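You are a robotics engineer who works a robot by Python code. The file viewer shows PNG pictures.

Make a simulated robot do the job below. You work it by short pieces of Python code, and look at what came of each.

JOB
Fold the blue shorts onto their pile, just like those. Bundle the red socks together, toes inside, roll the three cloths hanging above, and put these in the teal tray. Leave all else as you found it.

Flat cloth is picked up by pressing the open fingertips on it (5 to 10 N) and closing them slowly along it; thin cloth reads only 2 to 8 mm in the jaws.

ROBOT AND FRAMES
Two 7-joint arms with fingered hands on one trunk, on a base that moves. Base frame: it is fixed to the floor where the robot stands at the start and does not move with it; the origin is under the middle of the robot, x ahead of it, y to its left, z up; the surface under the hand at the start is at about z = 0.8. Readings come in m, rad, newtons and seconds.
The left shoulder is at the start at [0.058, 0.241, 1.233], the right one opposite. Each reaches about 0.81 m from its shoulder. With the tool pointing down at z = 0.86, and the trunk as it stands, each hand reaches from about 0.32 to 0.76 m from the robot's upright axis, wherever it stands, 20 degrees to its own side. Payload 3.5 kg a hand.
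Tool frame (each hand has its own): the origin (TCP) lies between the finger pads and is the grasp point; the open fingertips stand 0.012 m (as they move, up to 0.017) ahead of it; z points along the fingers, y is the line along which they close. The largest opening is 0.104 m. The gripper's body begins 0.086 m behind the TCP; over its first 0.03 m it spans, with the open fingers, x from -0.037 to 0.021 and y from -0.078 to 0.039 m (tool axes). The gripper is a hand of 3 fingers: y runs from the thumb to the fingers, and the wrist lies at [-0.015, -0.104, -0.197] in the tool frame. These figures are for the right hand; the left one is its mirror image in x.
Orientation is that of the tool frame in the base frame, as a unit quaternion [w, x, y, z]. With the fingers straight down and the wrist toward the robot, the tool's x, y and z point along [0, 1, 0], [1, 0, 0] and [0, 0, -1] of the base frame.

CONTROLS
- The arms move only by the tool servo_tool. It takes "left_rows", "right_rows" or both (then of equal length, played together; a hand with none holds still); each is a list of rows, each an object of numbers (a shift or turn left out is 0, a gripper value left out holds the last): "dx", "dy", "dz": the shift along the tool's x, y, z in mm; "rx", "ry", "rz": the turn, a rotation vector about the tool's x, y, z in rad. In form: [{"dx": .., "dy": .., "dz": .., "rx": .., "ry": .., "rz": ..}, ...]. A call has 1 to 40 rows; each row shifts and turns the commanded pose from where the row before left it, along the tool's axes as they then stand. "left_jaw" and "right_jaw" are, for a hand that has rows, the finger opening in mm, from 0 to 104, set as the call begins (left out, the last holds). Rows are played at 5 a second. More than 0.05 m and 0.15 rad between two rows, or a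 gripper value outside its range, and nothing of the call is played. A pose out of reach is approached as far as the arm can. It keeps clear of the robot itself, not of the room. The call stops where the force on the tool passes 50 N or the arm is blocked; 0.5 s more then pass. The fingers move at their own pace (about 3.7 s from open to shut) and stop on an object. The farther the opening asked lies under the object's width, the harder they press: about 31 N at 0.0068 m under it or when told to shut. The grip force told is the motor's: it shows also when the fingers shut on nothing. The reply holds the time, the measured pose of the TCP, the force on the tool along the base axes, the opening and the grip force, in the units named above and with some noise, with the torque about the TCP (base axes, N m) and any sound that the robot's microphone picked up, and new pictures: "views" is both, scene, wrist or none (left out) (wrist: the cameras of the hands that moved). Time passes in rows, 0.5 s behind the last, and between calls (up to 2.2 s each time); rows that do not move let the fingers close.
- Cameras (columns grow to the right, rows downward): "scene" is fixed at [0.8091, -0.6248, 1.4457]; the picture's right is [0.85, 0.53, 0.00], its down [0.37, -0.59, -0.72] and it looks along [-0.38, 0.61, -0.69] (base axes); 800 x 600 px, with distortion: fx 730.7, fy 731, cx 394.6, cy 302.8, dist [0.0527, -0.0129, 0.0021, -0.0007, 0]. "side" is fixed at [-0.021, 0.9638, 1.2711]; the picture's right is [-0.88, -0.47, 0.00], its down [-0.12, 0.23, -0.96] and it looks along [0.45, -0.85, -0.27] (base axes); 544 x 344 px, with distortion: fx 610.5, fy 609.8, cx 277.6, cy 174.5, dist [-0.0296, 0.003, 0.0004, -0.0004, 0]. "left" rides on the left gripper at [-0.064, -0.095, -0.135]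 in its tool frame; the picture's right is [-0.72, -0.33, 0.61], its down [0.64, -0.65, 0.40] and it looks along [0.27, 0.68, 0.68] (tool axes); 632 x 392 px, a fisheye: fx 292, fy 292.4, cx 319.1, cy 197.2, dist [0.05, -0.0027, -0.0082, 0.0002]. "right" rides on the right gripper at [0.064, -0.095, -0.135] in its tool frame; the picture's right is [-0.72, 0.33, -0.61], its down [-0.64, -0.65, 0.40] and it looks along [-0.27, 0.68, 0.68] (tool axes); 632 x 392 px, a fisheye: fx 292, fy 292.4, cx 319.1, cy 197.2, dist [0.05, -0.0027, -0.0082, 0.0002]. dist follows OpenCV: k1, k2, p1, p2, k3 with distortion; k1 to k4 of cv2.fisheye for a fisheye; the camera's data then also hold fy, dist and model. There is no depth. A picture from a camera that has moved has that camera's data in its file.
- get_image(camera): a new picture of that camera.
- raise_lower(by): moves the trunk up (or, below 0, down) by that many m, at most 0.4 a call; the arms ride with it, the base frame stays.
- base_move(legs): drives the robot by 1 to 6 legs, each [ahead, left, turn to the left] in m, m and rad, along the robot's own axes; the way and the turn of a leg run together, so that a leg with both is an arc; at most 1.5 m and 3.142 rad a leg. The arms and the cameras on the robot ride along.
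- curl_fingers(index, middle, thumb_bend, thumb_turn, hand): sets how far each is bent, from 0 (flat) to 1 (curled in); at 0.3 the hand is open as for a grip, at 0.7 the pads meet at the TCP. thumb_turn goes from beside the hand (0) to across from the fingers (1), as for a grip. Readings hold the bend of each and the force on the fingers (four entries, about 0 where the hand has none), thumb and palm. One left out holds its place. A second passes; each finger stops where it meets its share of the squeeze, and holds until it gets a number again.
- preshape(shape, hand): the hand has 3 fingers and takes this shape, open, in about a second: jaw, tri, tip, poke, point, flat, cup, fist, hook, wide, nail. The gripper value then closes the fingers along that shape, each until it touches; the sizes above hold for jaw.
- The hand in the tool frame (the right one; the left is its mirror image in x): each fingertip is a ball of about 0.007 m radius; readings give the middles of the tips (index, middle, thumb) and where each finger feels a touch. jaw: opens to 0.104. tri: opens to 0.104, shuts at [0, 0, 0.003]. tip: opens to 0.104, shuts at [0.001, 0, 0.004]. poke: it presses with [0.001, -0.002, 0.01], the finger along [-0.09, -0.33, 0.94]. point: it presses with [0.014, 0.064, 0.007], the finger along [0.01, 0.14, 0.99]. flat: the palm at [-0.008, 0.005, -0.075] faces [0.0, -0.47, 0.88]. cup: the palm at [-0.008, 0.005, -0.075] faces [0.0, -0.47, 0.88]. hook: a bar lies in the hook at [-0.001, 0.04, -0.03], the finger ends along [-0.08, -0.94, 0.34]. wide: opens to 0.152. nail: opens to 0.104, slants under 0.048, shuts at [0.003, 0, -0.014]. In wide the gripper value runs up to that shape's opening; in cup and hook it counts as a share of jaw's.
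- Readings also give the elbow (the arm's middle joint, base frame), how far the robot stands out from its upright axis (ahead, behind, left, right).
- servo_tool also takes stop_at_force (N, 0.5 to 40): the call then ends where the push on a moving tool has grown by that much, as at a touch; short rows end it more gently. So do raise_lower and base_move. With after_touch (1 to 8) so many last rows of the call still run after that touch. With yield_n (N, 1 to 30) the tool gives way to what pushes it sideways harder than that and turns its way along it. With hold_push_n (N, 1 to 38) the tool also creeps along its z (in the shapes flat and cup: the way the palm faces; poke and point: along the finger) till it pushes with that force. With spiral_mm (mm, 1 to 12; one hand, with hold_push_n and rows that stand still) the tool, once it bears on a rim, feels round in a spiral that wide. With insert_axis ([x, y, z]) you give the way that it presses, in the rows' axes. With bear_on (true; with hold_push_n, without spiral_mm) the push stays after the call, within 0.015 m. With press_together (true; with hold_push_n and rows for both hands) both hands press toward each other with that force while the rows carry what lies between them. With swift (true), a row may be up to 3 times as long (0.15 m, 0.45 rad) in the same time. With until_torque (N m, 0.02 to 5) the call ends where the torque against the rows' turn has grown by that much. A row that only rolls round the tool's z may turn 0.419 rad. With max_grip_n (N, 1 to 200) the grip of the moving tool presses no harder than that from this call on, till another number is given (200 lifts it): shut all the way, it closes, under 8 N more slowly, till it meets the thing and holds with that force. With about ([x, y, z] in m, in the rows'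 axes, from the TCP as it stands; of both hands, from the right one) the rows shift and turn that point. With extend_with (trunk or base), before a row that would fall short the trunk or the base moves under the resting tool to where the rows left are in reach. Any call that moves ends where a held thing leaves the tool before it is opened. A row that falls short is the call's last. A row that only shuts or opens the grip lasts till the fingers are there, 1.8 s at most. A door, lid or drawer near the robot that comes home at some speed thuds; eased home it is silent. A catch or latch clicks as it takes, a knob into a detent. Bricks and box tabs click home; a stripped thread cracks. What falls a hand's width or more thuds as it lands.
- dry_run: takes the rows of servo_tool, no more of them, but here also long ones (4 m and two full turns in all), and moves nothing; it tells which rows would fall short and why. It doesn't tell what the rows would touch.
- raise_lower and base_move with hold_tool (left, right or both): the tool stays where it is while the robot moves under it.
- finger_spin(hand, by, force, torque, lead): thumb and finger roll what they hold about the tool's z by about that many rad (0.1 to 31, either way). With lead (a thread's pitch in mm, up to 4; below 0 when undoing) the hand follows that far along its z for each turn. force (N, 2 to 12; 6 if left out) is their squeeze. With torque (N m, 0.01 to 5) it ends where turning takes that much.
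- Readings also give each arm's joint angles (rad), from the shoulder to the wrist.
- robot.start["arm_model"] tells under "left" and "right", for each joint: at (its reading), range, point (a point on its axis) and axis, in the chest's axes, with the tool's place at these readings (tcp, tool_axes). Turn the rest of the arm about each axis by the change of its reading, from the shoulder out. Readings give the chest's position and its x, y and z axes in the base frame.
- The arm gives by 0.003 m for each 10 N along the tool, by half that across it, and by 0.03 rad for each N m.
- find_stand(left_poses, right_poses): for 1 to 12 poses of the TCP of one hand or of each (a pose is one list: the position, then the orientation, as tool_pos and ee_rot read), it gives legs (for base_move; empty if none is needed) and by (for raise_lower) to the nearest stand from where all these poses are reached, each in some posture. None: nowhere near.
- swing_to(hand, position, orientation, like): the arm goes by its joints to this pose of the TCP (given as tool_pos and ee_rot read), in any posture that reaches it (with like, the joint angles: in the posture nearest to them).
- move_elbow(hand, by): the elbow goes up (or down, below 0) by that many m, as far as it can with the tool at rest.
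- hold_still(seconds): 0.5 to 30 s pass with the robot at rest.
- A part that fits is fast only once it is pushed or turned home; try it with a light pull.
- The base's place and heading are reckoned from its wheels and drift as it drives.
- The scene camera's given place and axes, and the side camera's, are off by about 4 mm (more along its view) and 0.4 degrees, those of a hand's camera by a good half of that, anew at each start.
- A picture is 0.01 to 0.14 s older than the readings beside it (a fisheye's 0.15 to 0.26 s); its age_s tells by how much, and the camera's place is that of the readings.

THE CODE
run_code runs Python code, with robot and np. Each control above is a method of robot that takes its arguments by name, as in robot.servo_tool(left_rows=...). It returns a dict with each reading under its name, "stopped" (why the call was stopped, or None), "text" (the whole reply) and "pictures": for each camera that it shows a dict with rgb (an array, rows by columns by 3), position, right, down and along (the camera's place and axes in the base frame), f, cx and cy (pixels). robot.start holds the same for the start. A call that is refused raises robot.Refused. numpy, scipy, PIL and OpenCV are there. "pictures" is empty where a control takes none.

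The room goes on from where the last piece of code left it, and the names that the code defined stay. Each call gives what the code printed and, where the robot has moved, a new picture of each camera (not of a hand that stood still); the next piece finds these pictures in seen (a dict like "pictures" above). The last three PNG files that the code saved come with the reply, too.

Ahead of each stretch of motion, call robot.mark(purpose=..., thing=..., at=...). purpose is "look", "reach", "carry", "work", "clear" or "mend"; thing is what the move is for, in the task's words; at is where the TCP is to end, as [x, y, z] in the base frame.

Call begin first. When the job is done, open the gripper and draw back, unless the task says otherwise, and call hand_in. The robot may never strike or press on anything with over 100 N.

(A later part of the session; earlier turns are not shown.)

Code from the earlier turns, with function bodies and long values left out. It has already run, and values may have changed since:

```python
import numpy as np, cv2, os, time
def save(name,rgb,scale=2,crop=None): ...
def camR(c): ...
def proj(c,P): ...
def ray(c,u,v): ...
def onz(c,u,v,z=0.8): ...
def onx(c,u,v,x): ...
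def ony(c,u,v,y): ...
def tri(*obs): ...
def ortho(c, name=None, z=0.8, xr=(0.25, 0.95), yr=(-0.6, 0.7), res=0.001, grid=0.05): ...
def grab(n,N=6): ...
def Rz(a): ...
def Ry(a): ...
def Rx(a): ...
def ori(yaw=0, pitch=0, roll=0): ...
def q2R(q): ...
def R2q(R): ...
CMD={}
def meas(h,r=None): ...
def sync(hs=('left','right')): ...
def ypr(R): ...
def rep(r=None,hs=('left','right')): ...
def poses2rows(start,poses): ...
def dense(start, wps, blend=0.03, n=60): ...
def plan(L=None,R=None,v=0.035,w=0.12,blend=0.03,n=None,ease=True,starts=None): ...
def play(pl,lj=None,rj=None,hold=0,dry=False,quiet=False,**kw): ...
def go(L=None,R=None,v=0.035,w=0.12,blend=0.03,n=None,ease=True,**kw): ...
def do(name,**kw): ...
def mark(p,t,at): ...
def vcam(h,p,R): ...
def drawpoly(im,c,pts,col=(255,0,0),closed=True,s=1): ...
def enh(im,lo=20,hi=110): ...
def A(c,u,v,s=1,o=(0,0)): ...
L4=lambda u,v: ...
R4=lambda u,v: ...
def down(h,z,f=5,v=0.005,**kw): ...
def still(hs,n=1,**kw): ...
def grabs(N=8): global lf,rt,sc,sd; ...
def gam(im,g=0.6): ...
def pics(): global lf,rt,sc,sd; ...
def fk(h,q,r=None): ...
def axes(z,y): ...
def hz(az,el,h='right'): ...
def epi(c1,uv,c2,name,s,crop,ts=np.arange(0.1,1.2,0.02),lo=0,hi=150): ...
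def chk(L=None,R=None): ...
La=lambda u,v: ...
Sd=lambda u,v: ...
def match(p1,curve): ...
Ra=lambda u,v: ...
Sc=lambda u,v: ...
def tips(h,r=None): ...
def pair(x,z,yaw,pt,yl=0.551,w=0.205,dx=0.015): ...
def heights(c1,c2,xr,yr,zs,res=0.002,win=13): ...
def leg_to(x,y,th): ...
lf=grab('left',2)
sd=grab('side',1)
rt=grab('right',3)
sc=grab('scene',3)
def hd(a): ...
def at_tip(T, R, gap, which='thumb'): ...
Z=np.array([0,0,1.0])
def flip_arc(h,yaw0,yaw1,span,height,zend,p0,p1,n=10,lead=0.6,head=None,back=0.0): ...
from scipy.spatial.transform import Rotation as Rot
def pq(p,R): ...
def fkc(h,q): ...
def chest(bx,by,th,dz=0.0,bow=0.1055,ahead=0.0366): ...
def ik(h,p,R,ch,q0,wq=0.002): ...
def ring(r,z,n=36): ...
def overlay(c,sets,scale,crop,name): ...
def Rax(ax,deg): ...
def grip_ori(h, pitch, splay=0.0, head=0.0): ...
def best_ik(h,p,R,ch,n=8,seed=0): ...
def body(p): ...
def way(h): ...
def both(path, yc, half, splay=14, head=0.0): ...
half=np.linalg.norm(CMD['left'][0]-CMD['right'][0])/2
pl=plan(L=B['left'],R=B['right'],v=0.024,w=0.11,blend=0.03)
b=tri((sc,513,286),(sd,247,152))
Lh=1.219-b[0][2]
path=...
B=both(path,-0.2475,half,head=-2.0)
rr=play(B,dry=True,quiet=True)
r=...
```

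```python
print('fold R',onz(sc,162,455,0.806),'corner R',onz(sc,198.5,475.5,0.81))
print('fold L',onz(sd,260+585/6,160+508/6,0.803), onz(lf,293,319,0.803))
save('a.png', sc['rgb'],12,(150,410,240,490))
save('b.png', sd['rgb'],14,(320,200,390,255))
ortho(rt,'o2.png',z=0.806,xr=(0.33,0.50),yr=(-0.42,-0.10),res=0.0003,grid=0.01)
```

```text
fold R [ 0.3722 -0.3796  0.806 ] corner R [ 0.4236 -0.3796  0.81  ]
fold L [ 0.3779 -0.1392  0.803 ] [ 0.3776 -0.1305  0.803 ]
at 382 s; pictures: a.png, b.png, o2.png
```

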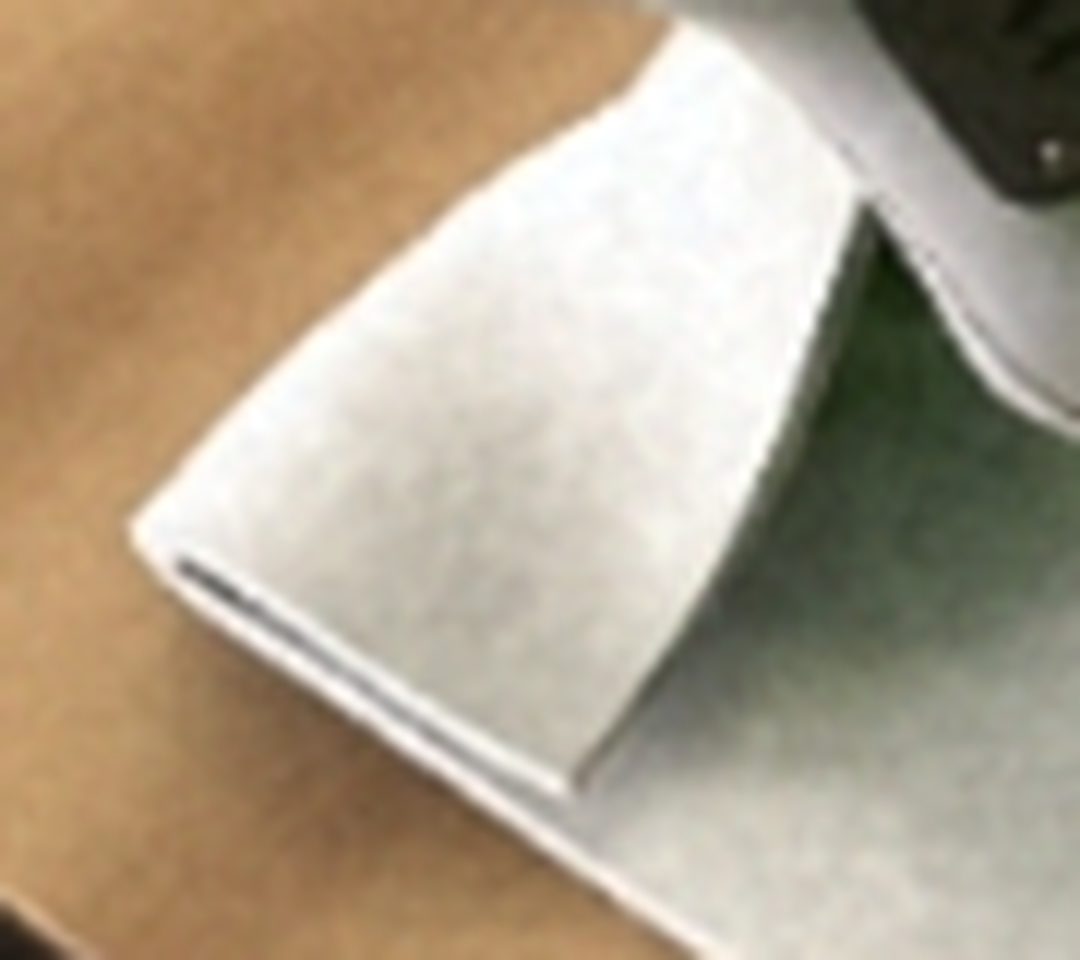

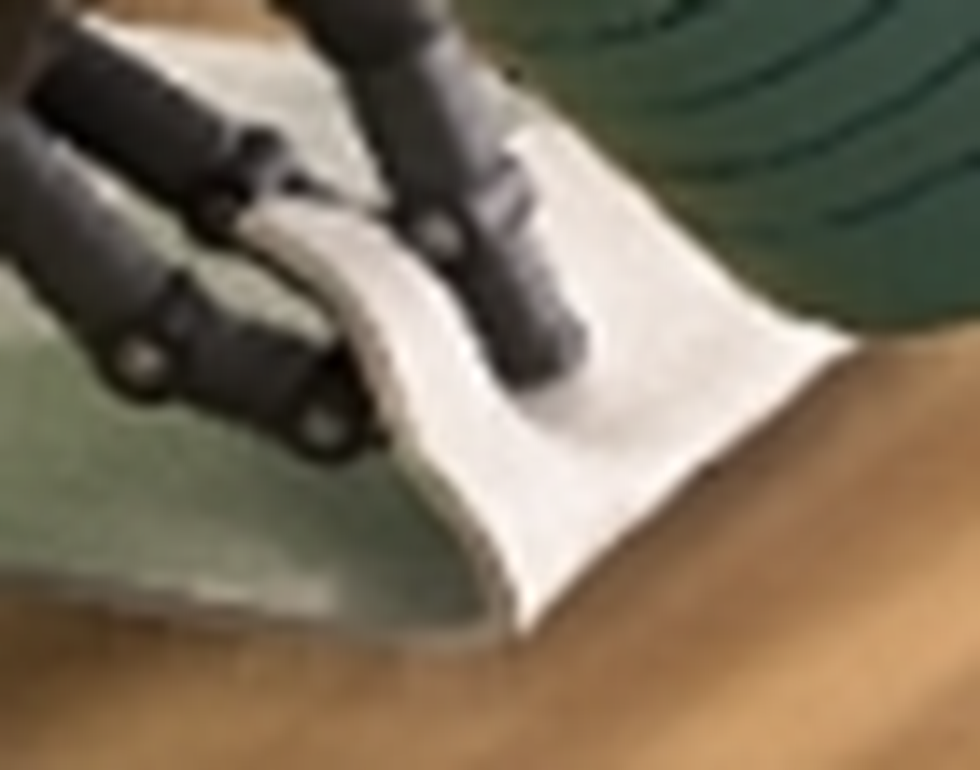

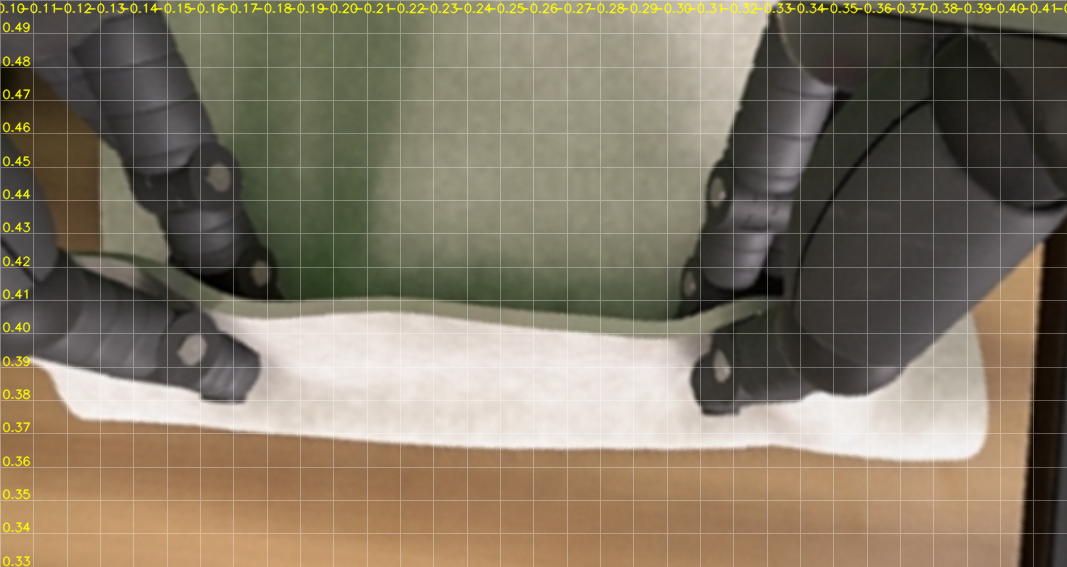

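```python
save('a.png', lf['rgb'],8,(480,80,600,190))
save('b.png', rt['rgb'],8,(60,70,180,190))
print(tri((sc,198.5,475.5),(lf,566,116)))
print(tri((sc,162,455),(lf,570,142)))
print(tri((sd,320+240/14,200+225/14),(rt,110,97)))
```

```text
(array([ 0.4032, -0.381 ,  0.8093]), [0.0177, 0.0177])
(array([ 0.3709, -0.3809,  0.8089]), [0.0028, 0.0028])
(array([ 0.4275, -0.1571,  0.85  ]), [0.0038, 0.0038])
at 382 s; pictures: a.png, b.png
```

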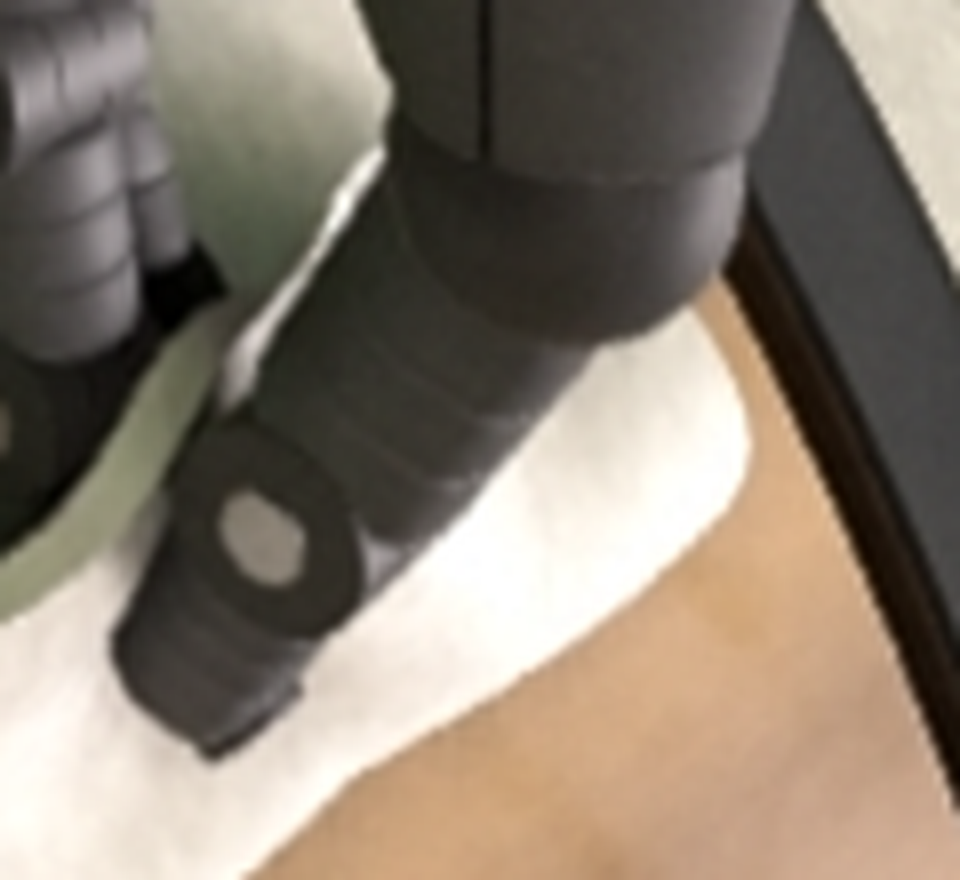

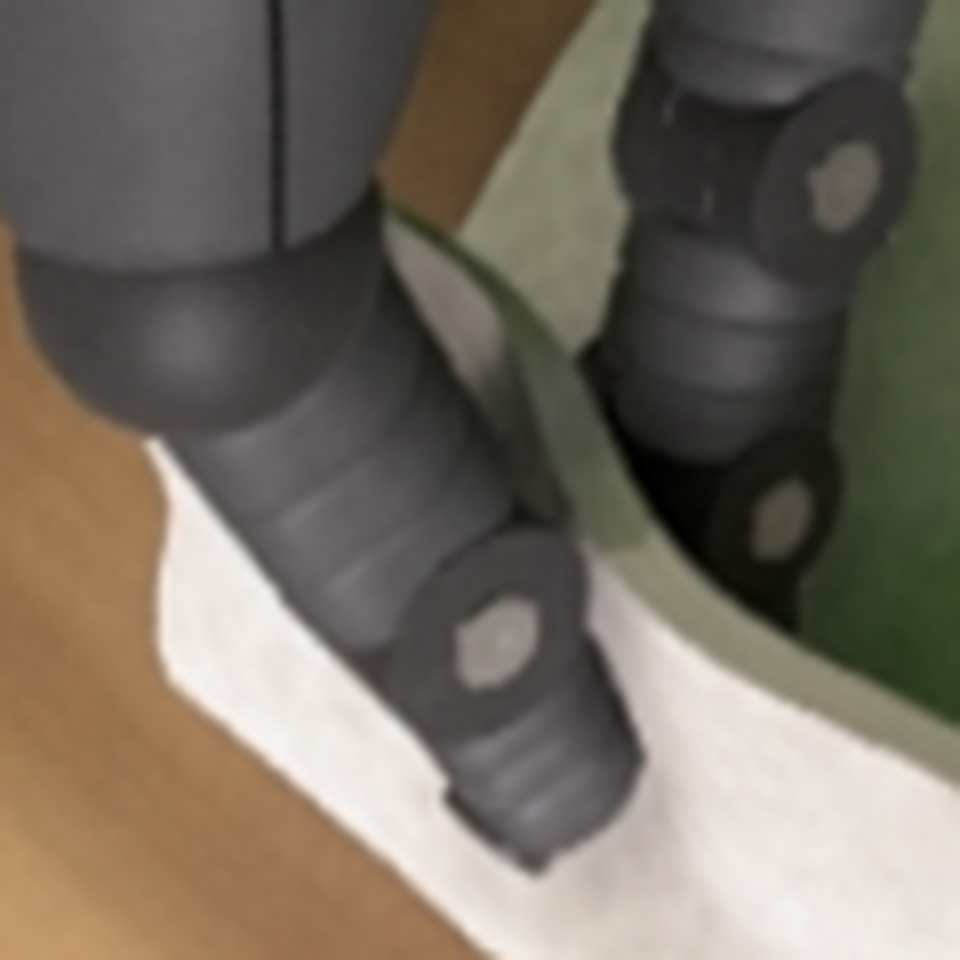

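```python
path=[(0.401,0.830,-39),(0.395,0.829,-37),(0.388,0.827,-35),(0.383,0.824,-33),(0.380,0.822,-32)]
B=both(path,-0.2475,half,head=-2.0)
mark('work','white cloth',B['right'][-1][0])
r=play(B)
pics()
save('a.png', sc['rgb'],8,(130,390,260,500))
save('b.png', sd['rgb'],12,(320,195,400,260))
ortho(rt,'o2.png',z=0.806,xr=(0.33,0.50),yr=(-0.42,-0.10),res=0.0003,grid=0.01)
```

```text
t 383.8 stopped: None
  left [ 0.382  -0.1858  0.8219] ypr [  5.5 -32.9 -11.8] err [-0.2 -0.3 -0.1] F [1.4, 0.6, 1.1] gap 0.0 grip 15.1 ff [0.0, 0.1, 0.1, 0.0, 0.0, 0.1] q [ 0.96  0.24 -0.99  1.58  0.82 -1.62  1.19]
  right [ 0.3775 -0.3096  0.8227] ypr [ -9.6 -32.8  12.1] err [-0.3 -0.1  0.7] F [1.0, -1.3, -0.1] gap 0.0 grip 15.0 ff [0.0, 0.1, 0.0, 0.0, 0.0, 0.0] q [ 0.73  0.32 -0.56  1.67  0.71 -1.79  0.75]
   ["left joints allow a turn about the tool's z of: [1.92, -1.396]", "right joints allow a turn about the tool's z of: [1.92, -1.92]"]
at 384 s; pictures: scene, right, left, side, a.png, b.png, o2.png
```

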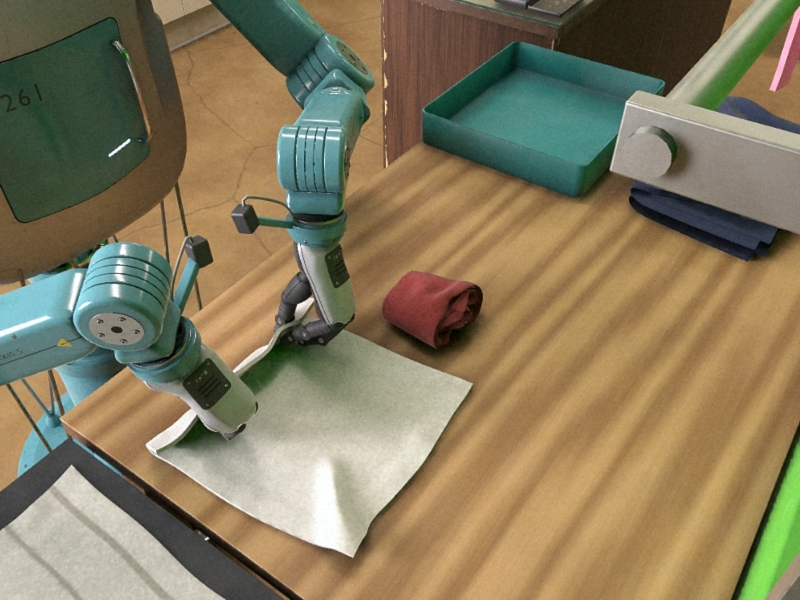

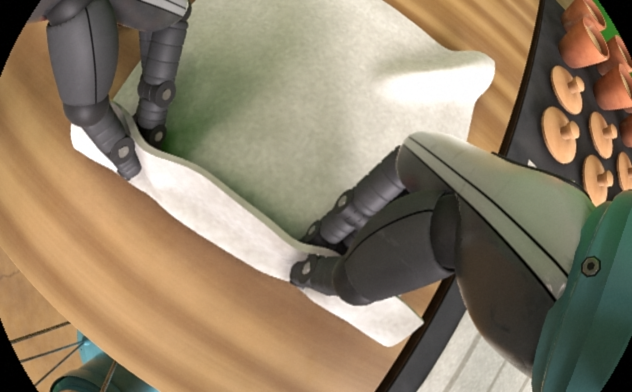

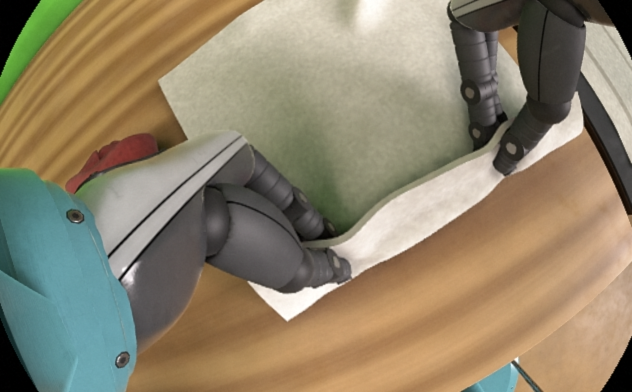

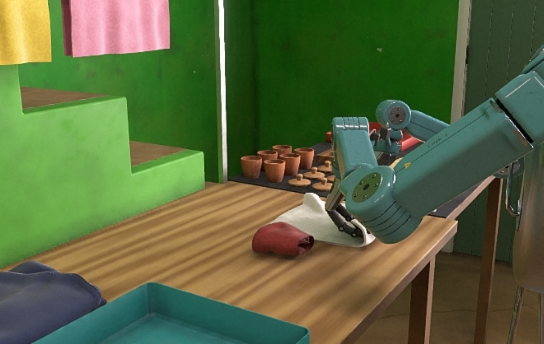

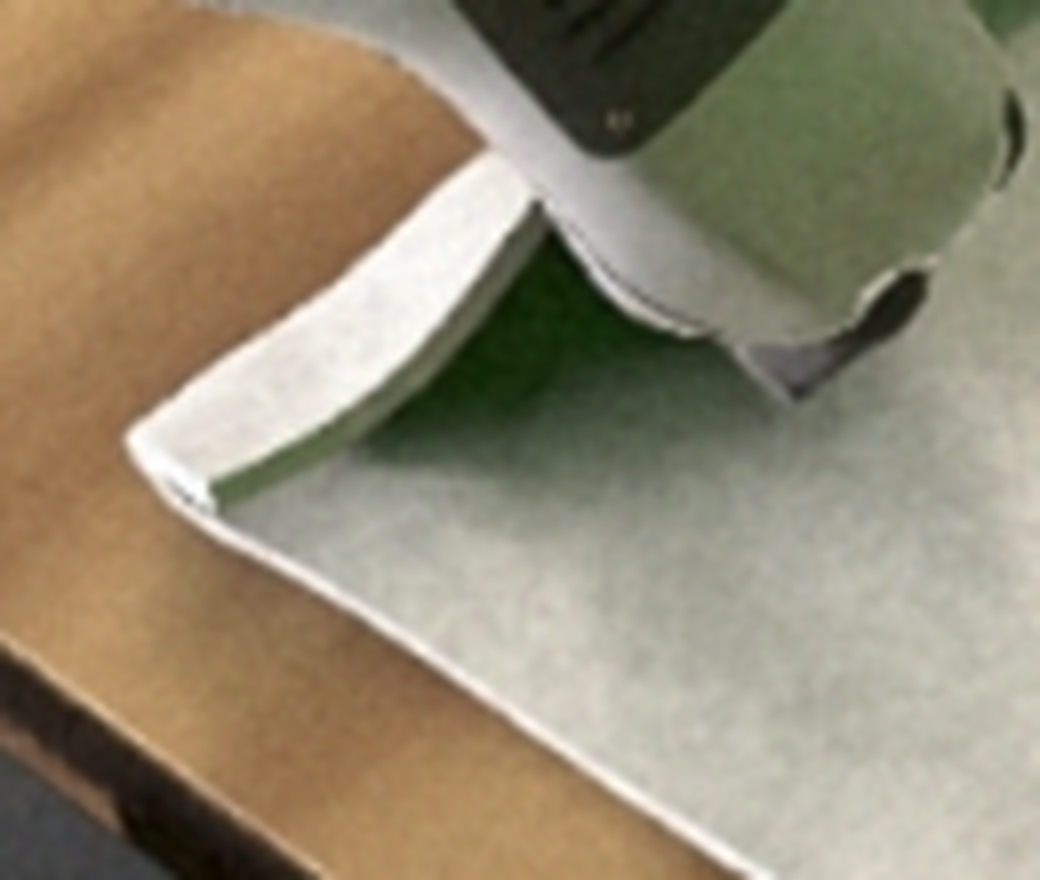

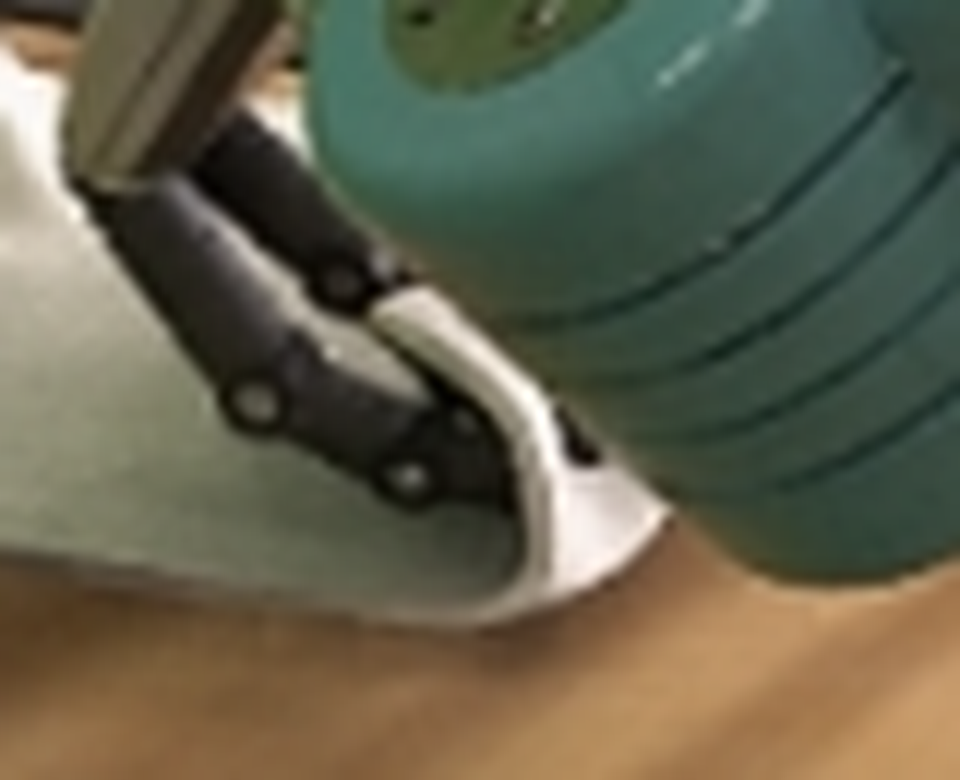

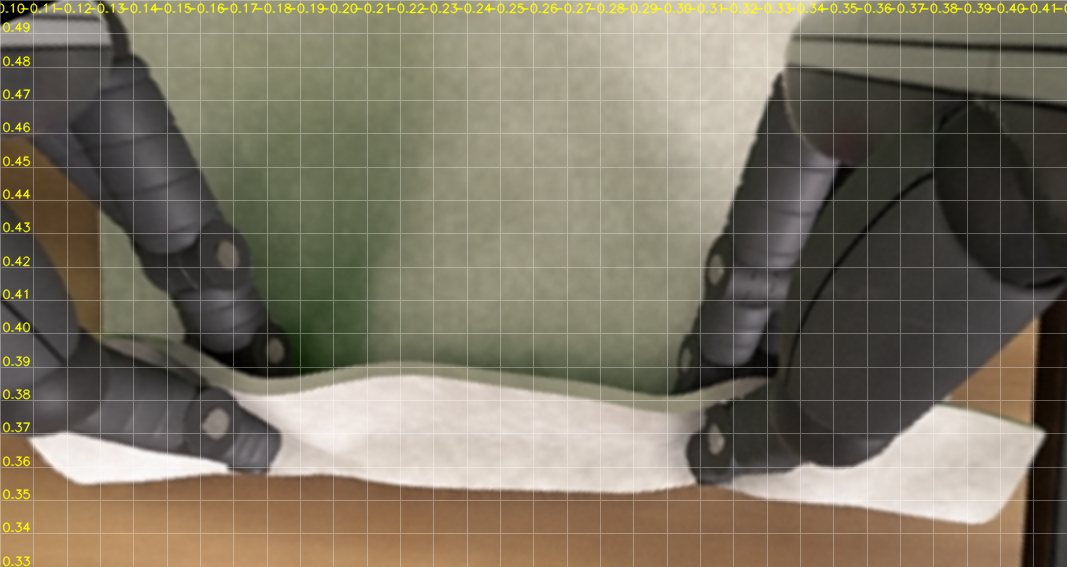

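```python
print(tips('right'),tips('left'))
X=np.array([1.0,0,0]); Y=np.array([0,1.0,0])
T0=tips('right')[2]
WR=[]
spec=[(0.000,0.001,0.000,-28),(0.001,0.002,0.001,-23),(0.002,0.003,0.004,-18),(0.003,0.004,0.009,-13),(0.004,0.005,0.014,-9),(0.004,0.008,0.020,-6),(0.003,0.016,0.025,-3),(0.001,0.028,0.030,0),(-0.004,0.039,0.034,2),(-0.018,0.044,0.036,4),(-0.036,0.042,0.036,5),(-0.050,0.038,0.036,6)]
for i,(s,dz,g,pt) in enumerate(spec):
    f=max(0,i-6)/5
    WR.append(at_tip(T0+X*s+Z*dz-Y*0.016*f,grip_ori('right',pt,14-4*f,-2),g,'thumb'))
pL=CMD['left'][0].copy()
WL=[(pL+min(1,k/5)*np.array([0.008,0,0.003]),grip_ori('left',-32-8*min(1,k/5),14,-2)) for k in range(1,len(WR)+1)]
rr=play({'left':WL,'right':WR},dry=True,quiet=True); print(rr['text'][:300])
if 'every row' in rr['text']:
    mark('reach','white cloth',WR[-1][0])
    r=play({'left':WL,'right':WR},rj=36)
    print(tips('right'))
    pics()
    save('a.png', sc['rgb'],5,(110,290,340,500))
    ortho(lf,'o1.png',z=0.806,xr=(0.30,0.47),yr=(-0.42,-0.10),res=0.0003,grid=0.01)
```

```text
[[ 0.3782 -0.3028  0.8201]
 [ 0.3738 -0.3183  0.8188]
 [ 0.3658 -0.3077  0.826 ]] [[ 0.3808 -0.1914  0.8201]
 [ 0.3797 -0.1777  0.8159]
 [ 0.3708 -0.1835  0.8241]]
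dry 12 every row is in reach
left fingertips at the last pose, as now bent (base frame): [[0.389, -0.191, 0.824], [0.387, -0.177, 0.819], [0.379, -0.184, 0.829]]
right fingertips at the last pose, as now bent (base frame): [[0.344, -0.319, 0.868], [0.34, -0.336, 0.865], [0.331, -0.325, 0.865]]
every row is in reach
left fingertips at the last pose, as now bent (base frame): [[0.389, -0.191, 0.824], [0.387, -0.177, 0.819], [0.379, -0.184, 0.829]]
right fingertips at the last pose, as now bent (base frame): [[0.344, -0.319, 0.868], [0.34, -0.336, 0.865], [0.331, -0.325, 0.865]]
t 386.7 stopped: None
  left [ 0.3901 -0.1855  0.8244] ypr [  7.  -40.7 -10.9] err [-0.1  0.  -0.6] F [0.7, 0.5, -0.2] gap 0.0 grip 14.8 ff [0.0, 0.1, 0.1, 0.1, 0.0, 0.0] q [ 1.    0.19 -0.95  1.4   0.92 -1.66  1.11]
  right [ 0.341  -0.3254  0.8708] ypr [-0.8  6.1 10.1] err [ 0.2 -0.2  0.7] F [0.6, -0.2, 0.2] gap 0.0374 grip 0.0 ff [0.0, 0.1, 0.0, 0.1, 0.0, 0.1] q [ 0.36  0.56 -0.59  2.38  0.22 -1.49  0.86]
   ["left joints allow a turn about the tool's z of: [1.745, -1.047]", "right joints allow a turn about the tool's z of: [0.698, -4.363]"]
[[ 0.366  -0.3187  0.8712]
 [ 0.3663 -0.3362  0.8674]
 [ 0.3149 -0.3234  0.8653]]
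at 387 s; pictures: scene, right, left, side, a.png, o1.png
```

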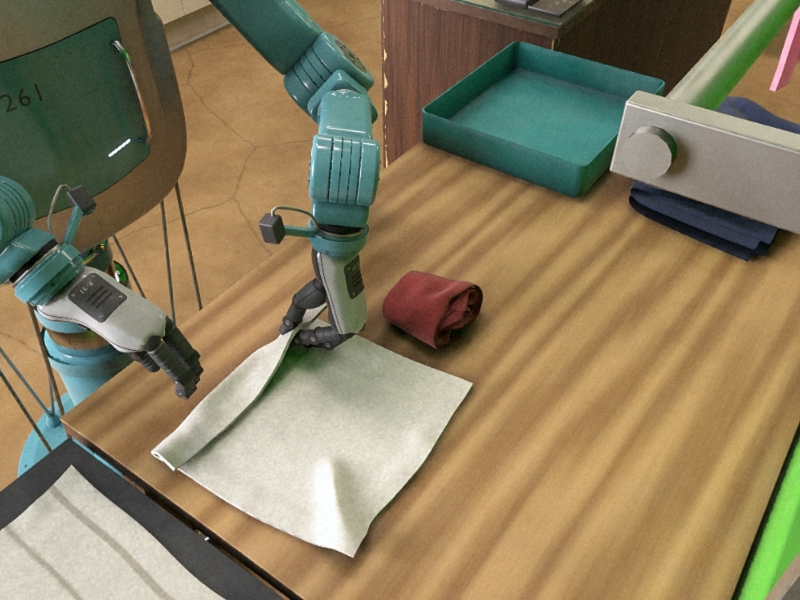

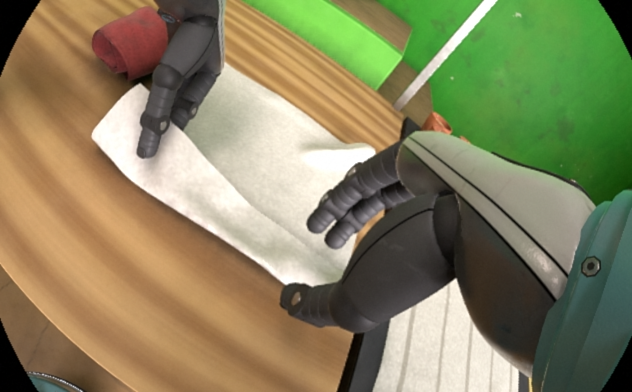

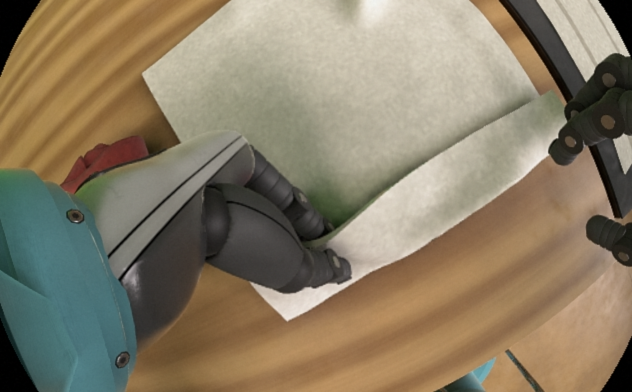

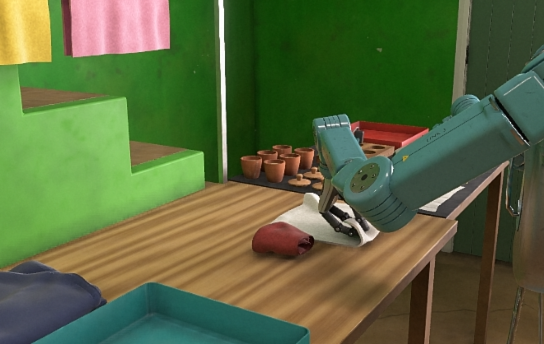

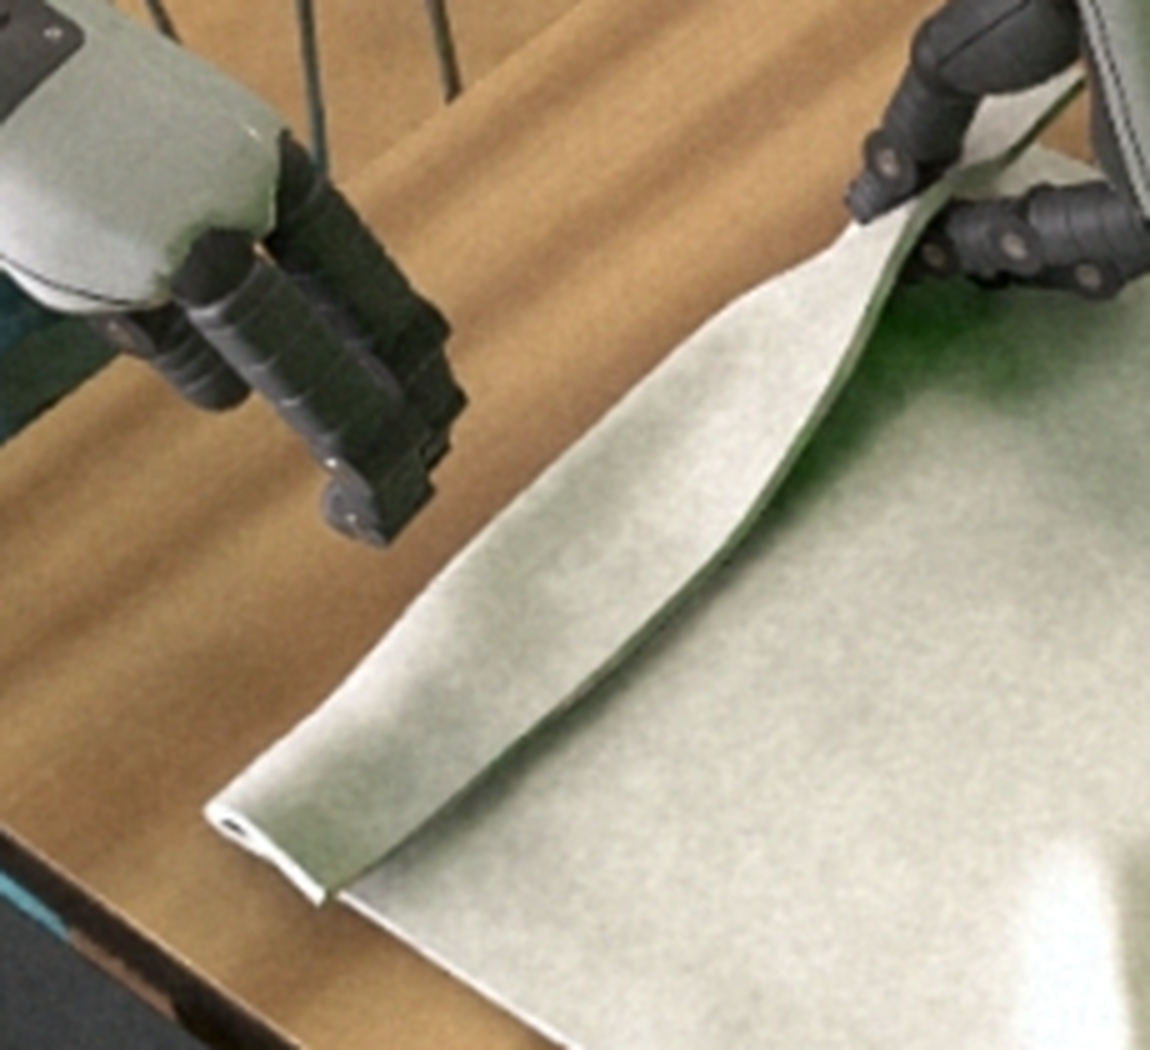

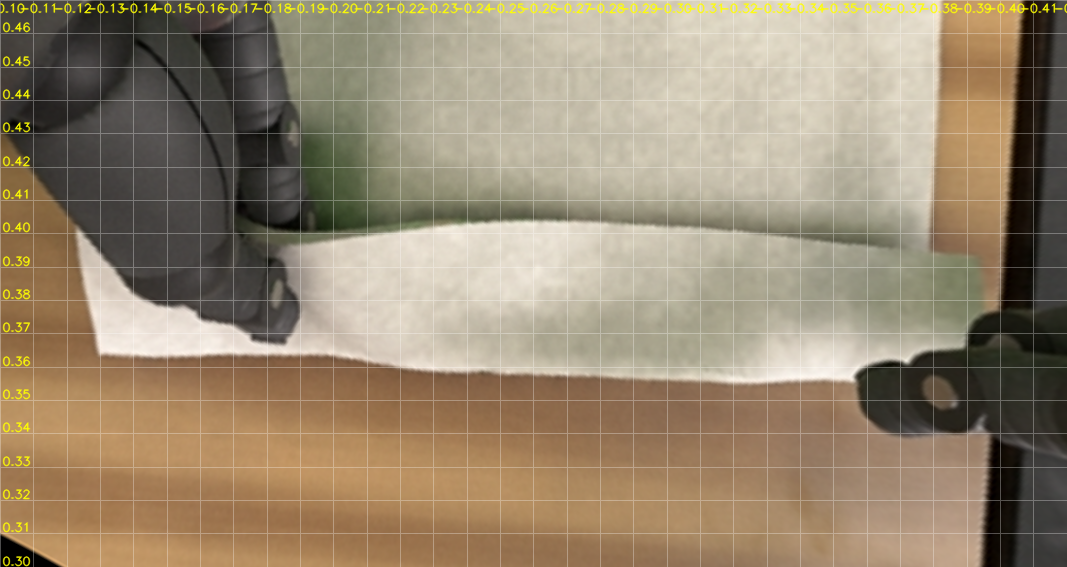

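```python
def fing(h,F,R,g):
    # TCP pose that puts the midpoint of the two fingertips at F, jaw g
    s=1 if h=='right' else -1
    return (np.array(F,float)-R@np.array([-0.0025*s,g/2+0.007,0.004]),R)
def thum(h,T,R,g):
    return (np.array(T,float)-R@np.array([0,-g/2-0.008,0.003]),R)
T0=tips('left')[2]
WL=[]
spec=[(0.000,0.001,0.000,-34),(0.000,0.002,0.001,-28),(0.001,0.002,0.004,-22),(0.001,0.003,0.009,-16),(0.001,0.003,0.014,-11),(0.001,0.005,0.020,-7),(0.001,0.011,0.025,-3),(0.000,0.019,0.029,0),(-0.006,0.025,0.030,3),(-0.018,0.025,0.030,6),(-0.029,0.019,0.030,9)]
for i,(s,dz,g,pt) in enumerate(spec):
    f=max(0,i-6)/4
    WL.append(thum('left',T0+X*s+Z*dz,grip_ori('left',pt,14-4*f,-2),g))
GL=thum('left',(0.345,-0.183,0.8095),grip_ori('left',11,10,-2),0.030)
GR=thum('right',(0.341,-0.326,0.8095),grip_ori('right',11,10,-2),0.030)
WL+= [(GL[0]+Z*0.024,GL[1]),(GL[0]+Z*0.014,GL[1])]
p0,R0=CMD['right']
n=len(WL); WR=[]
for k in range(1,n+1):
    f=k/n; f=f*f*(3-2*f)
    WR.append((p0*(1-f)+(GR[0]+Z*0.014)*f+Z*0.0,grip_ori('right',6+5*f,10,-2)))
rr=play({'left':WL,'right':WR},dry=True,quiet=True); print(rr['text'][:300])
if 'every row' in rr['text']:
    mark('reach','white cloth',GR[0])
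    r=play({'left':WL,'right':WR},lj=30,rj=30)
    print(tips('left'),tips('right'))
    pics()
    save('a.png', sc['rgb'],5,(110,290,340,500))
    ortho(lf,'o1.png',z=0.808,xr=(0.30,0.47),yr=(-0.42,-0.10),res=0.0003,grid=0.01)
    ortho(rt,'o2.png',z=0.808,xr=(0.30,0.47),yr=(-0.42,-0.10),res=0.0003,grid=0.01)
```

```text
dry 13 every row is in reach
left fingertips at the last pose, as now bent (base frame): [[0.367, -0.189, 0.829], [0.37, -0.174, 0.825], [0.357, -0.182, 0.824]]
right fingertips at the last pose, as now bent (base frame): [[0.388, -0.322, 0.837], [0.389, -0.338, 0.831], [0.339, -0.325, 0.82]]
every row is in reach
left fingertips at the last pose, as now bent (base frame): [[0.367, -0.189, 0.829], [0.37, -0.174, 0.825], [0.357, -0.182, 0.824]]
right fingertips at the last pose, as now bent (base frame): [[0.388, -0.322, 0.837], [0.389, -0.338, 0.831], [0.339, -0.325, 0.82]]
Traceback (most recent call last):
  File "code165", line 24, in <module>
    r=play({'left':WL,'right':WR},lj=30,rj=30)
  File "code4", line 83, in play
    r=robot.servo_tool(**a,**kw);ST['r']=r;LOG.append(r['text'])
Refused: row 1 steps farther than a row can; nothing moved
at 387 s; pictures: scene, side
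```

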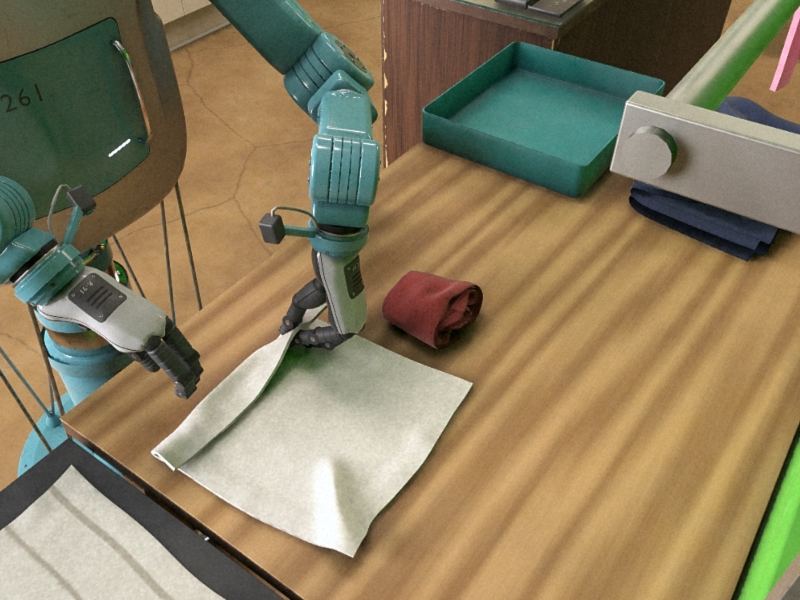

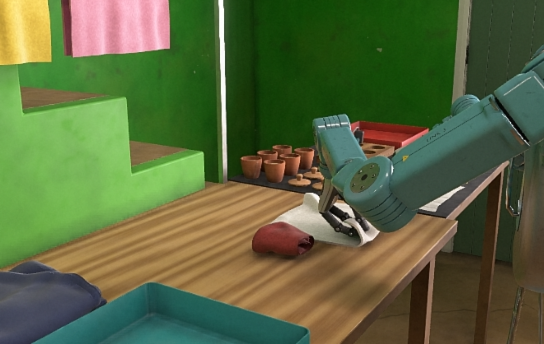

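```python
def steps(h,W):
    p,R=CMD[h]; o=[]
    for q,S in W:
        o.append((round(np.linalg.norm(q-p)*1000,1),round(np.linalg.norm(Rot.from_matrix(R.T@S).as_rotvec()),3))); p,R=q,S
    return o
print(CMD['left'][0],ypr(CMD['left'][1]),CMD['right'][0],ypr(CMD['right'][1]))
print(steps('left',WL)); print(steps('right',WR)); print(WL[0],T0)
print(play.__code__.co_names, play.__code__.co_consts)
```

```text
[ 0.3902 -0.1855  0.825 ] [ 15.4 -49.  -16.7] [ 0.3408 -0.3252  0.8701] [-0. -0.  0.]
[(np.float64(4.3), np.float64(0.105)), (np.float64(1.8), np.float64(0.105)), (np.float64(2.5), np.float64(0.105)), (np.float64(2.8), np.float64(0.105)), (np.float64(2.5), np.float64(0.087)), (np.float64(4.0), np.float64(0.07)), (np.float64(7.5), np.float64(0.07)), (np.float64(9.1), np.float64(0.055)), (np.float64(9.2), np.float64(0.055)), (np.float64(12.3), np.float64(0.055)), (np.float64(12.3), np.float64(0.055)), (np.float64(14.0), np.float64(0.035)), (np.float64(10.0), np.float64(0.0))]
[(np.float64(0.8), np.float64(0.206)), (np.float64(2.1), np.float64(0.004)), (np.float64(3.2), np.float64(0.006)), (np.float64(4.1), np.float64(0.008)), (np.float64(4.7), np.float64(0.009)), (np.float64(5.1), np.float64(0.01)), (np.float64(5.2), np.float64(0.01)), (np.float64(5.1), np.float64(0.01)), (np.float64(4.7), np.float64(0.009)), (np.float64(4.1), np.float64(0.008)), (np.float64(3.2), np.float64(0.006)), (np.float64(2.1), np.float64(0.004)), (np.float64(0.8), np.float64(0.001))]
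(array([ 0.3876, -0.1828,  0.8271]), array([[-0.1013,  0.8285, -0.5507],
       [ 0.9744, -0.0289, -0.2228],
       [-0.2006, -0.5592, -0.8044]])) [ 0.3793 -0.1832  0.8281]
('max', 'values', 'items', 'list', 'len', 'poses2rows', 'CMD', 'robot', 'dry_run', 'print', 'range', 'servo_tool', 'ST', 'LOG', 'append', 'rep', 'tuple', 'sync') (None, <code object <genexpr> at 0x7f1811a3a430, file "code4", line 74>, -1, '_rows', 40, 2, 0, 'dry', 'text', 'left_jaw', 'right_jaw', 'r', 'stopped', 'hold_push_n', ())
at 387 s; pictures: none, as the robot has not moved
```

```python
R0=np.array([[0,1,0],[1,0,0],[0,0,-1.0]])
print(ypr(CMD['left'][1]),ypr(CMD['right'][1]), ori(0,0))
n_=len(WL); WR=[]; pr=CMD['right'][0].copy()
for k in range(1,n_+1):
    f=k/n_; f=f*f*(3-2*f)
    WR.append((pr*(1-f)+(GR[0]+Z*0.014)*f,grip_ori('right',6+5*f,10,-2)))
print(max(s[1] for s in steps('right',WR)))
rr=play({'left':WL,'right':WR},dry=True,quiet=True); print(rr['text'][:30])
if 'every row' in rr['text']:
    r=play({'left':WL,'right':WR},lj=30,rj=30)
    print(tips('left'),tips('right'))
    pics()
    save('a.png', sc['rgb'],5,(110,290,340,500))
    ortho(lf,'o1.png',z=0.808,xr=(0.30,0.47),yr=(-0.42,-0.10),res=0.0003,grid=0.01)
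    ortho(rt,'o2.png',z=0.808,xr=(0.30,0.47),yr=(-0.42,-0.10),res=0.0003,grid=0.01)
```

```text
[  7.1 -40.9 -10.7] [-0.9  6.1  9.9] [[ 0.  1.  0.]
 [ 1.  0.  0.]
 [ 0.  0. -1.]]
0.01
dry 13 every row is in reach
left fingertips at the last pose, as now bent (base frame): [[0.367, -0.189, 0.829], [0.37, -0.174, 0.825], [0.357, -0.182, 0.824]]
right fingertips at the last pose, as now bent (base frame): [[0.389, -0.322, 0.833], [0.389, -0.339, 0.83], [0.338, -0.326, 0.823]]
every row is in reach
left fin
t 389.6 stopped: None
  left [ 0.3669 -0.1829  0.8306] ypr [ -3.9  11.1 -10.1] err [-0.1  0.3 -0.2] F [1.0, 0.4, 0.6] gap 0.0314 grip 0.0 ff [0.0, 0.0, 0.0, 0.0, 0.0, 0.0] q [ 0.82  0.38 -1.33  2.08 -0.07 -1.57  1.48]
  right [ 0.3632 -0.3277  0.8313] ypr [-0.1 11.1 10.3] err [ 0.2 -0.4  0.5] F [-0.4, 0.1, 0.1] gap 0.03 grip 0.1 ff [0.0, 0.0, 0.1, 0.0, 0.1, 0.0] q [ 0.28  0.57 -0.62  2.25  0.09 -1.24  0.87]
   ["left joints allow a turn about the tool's z of: [1.745, -0.698]", "right joints allow a turn about the tool's z of: [1.222, -5.061]"]
[[ 0.3887 -0.19    0.833 ]
 [ 0.3895 -0.1741  0.8302]
 [ 0.3442 -0.1824  0.8233]] [[ 0.3859 -0.3221  0.8331]
 [ 0.385  -0.3387  0.8292]
 [ 0.341  -0.3263  0.8238]]
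at 390 s; pictures: scene, right, left, side, a.png, o1.png, o2.png
```

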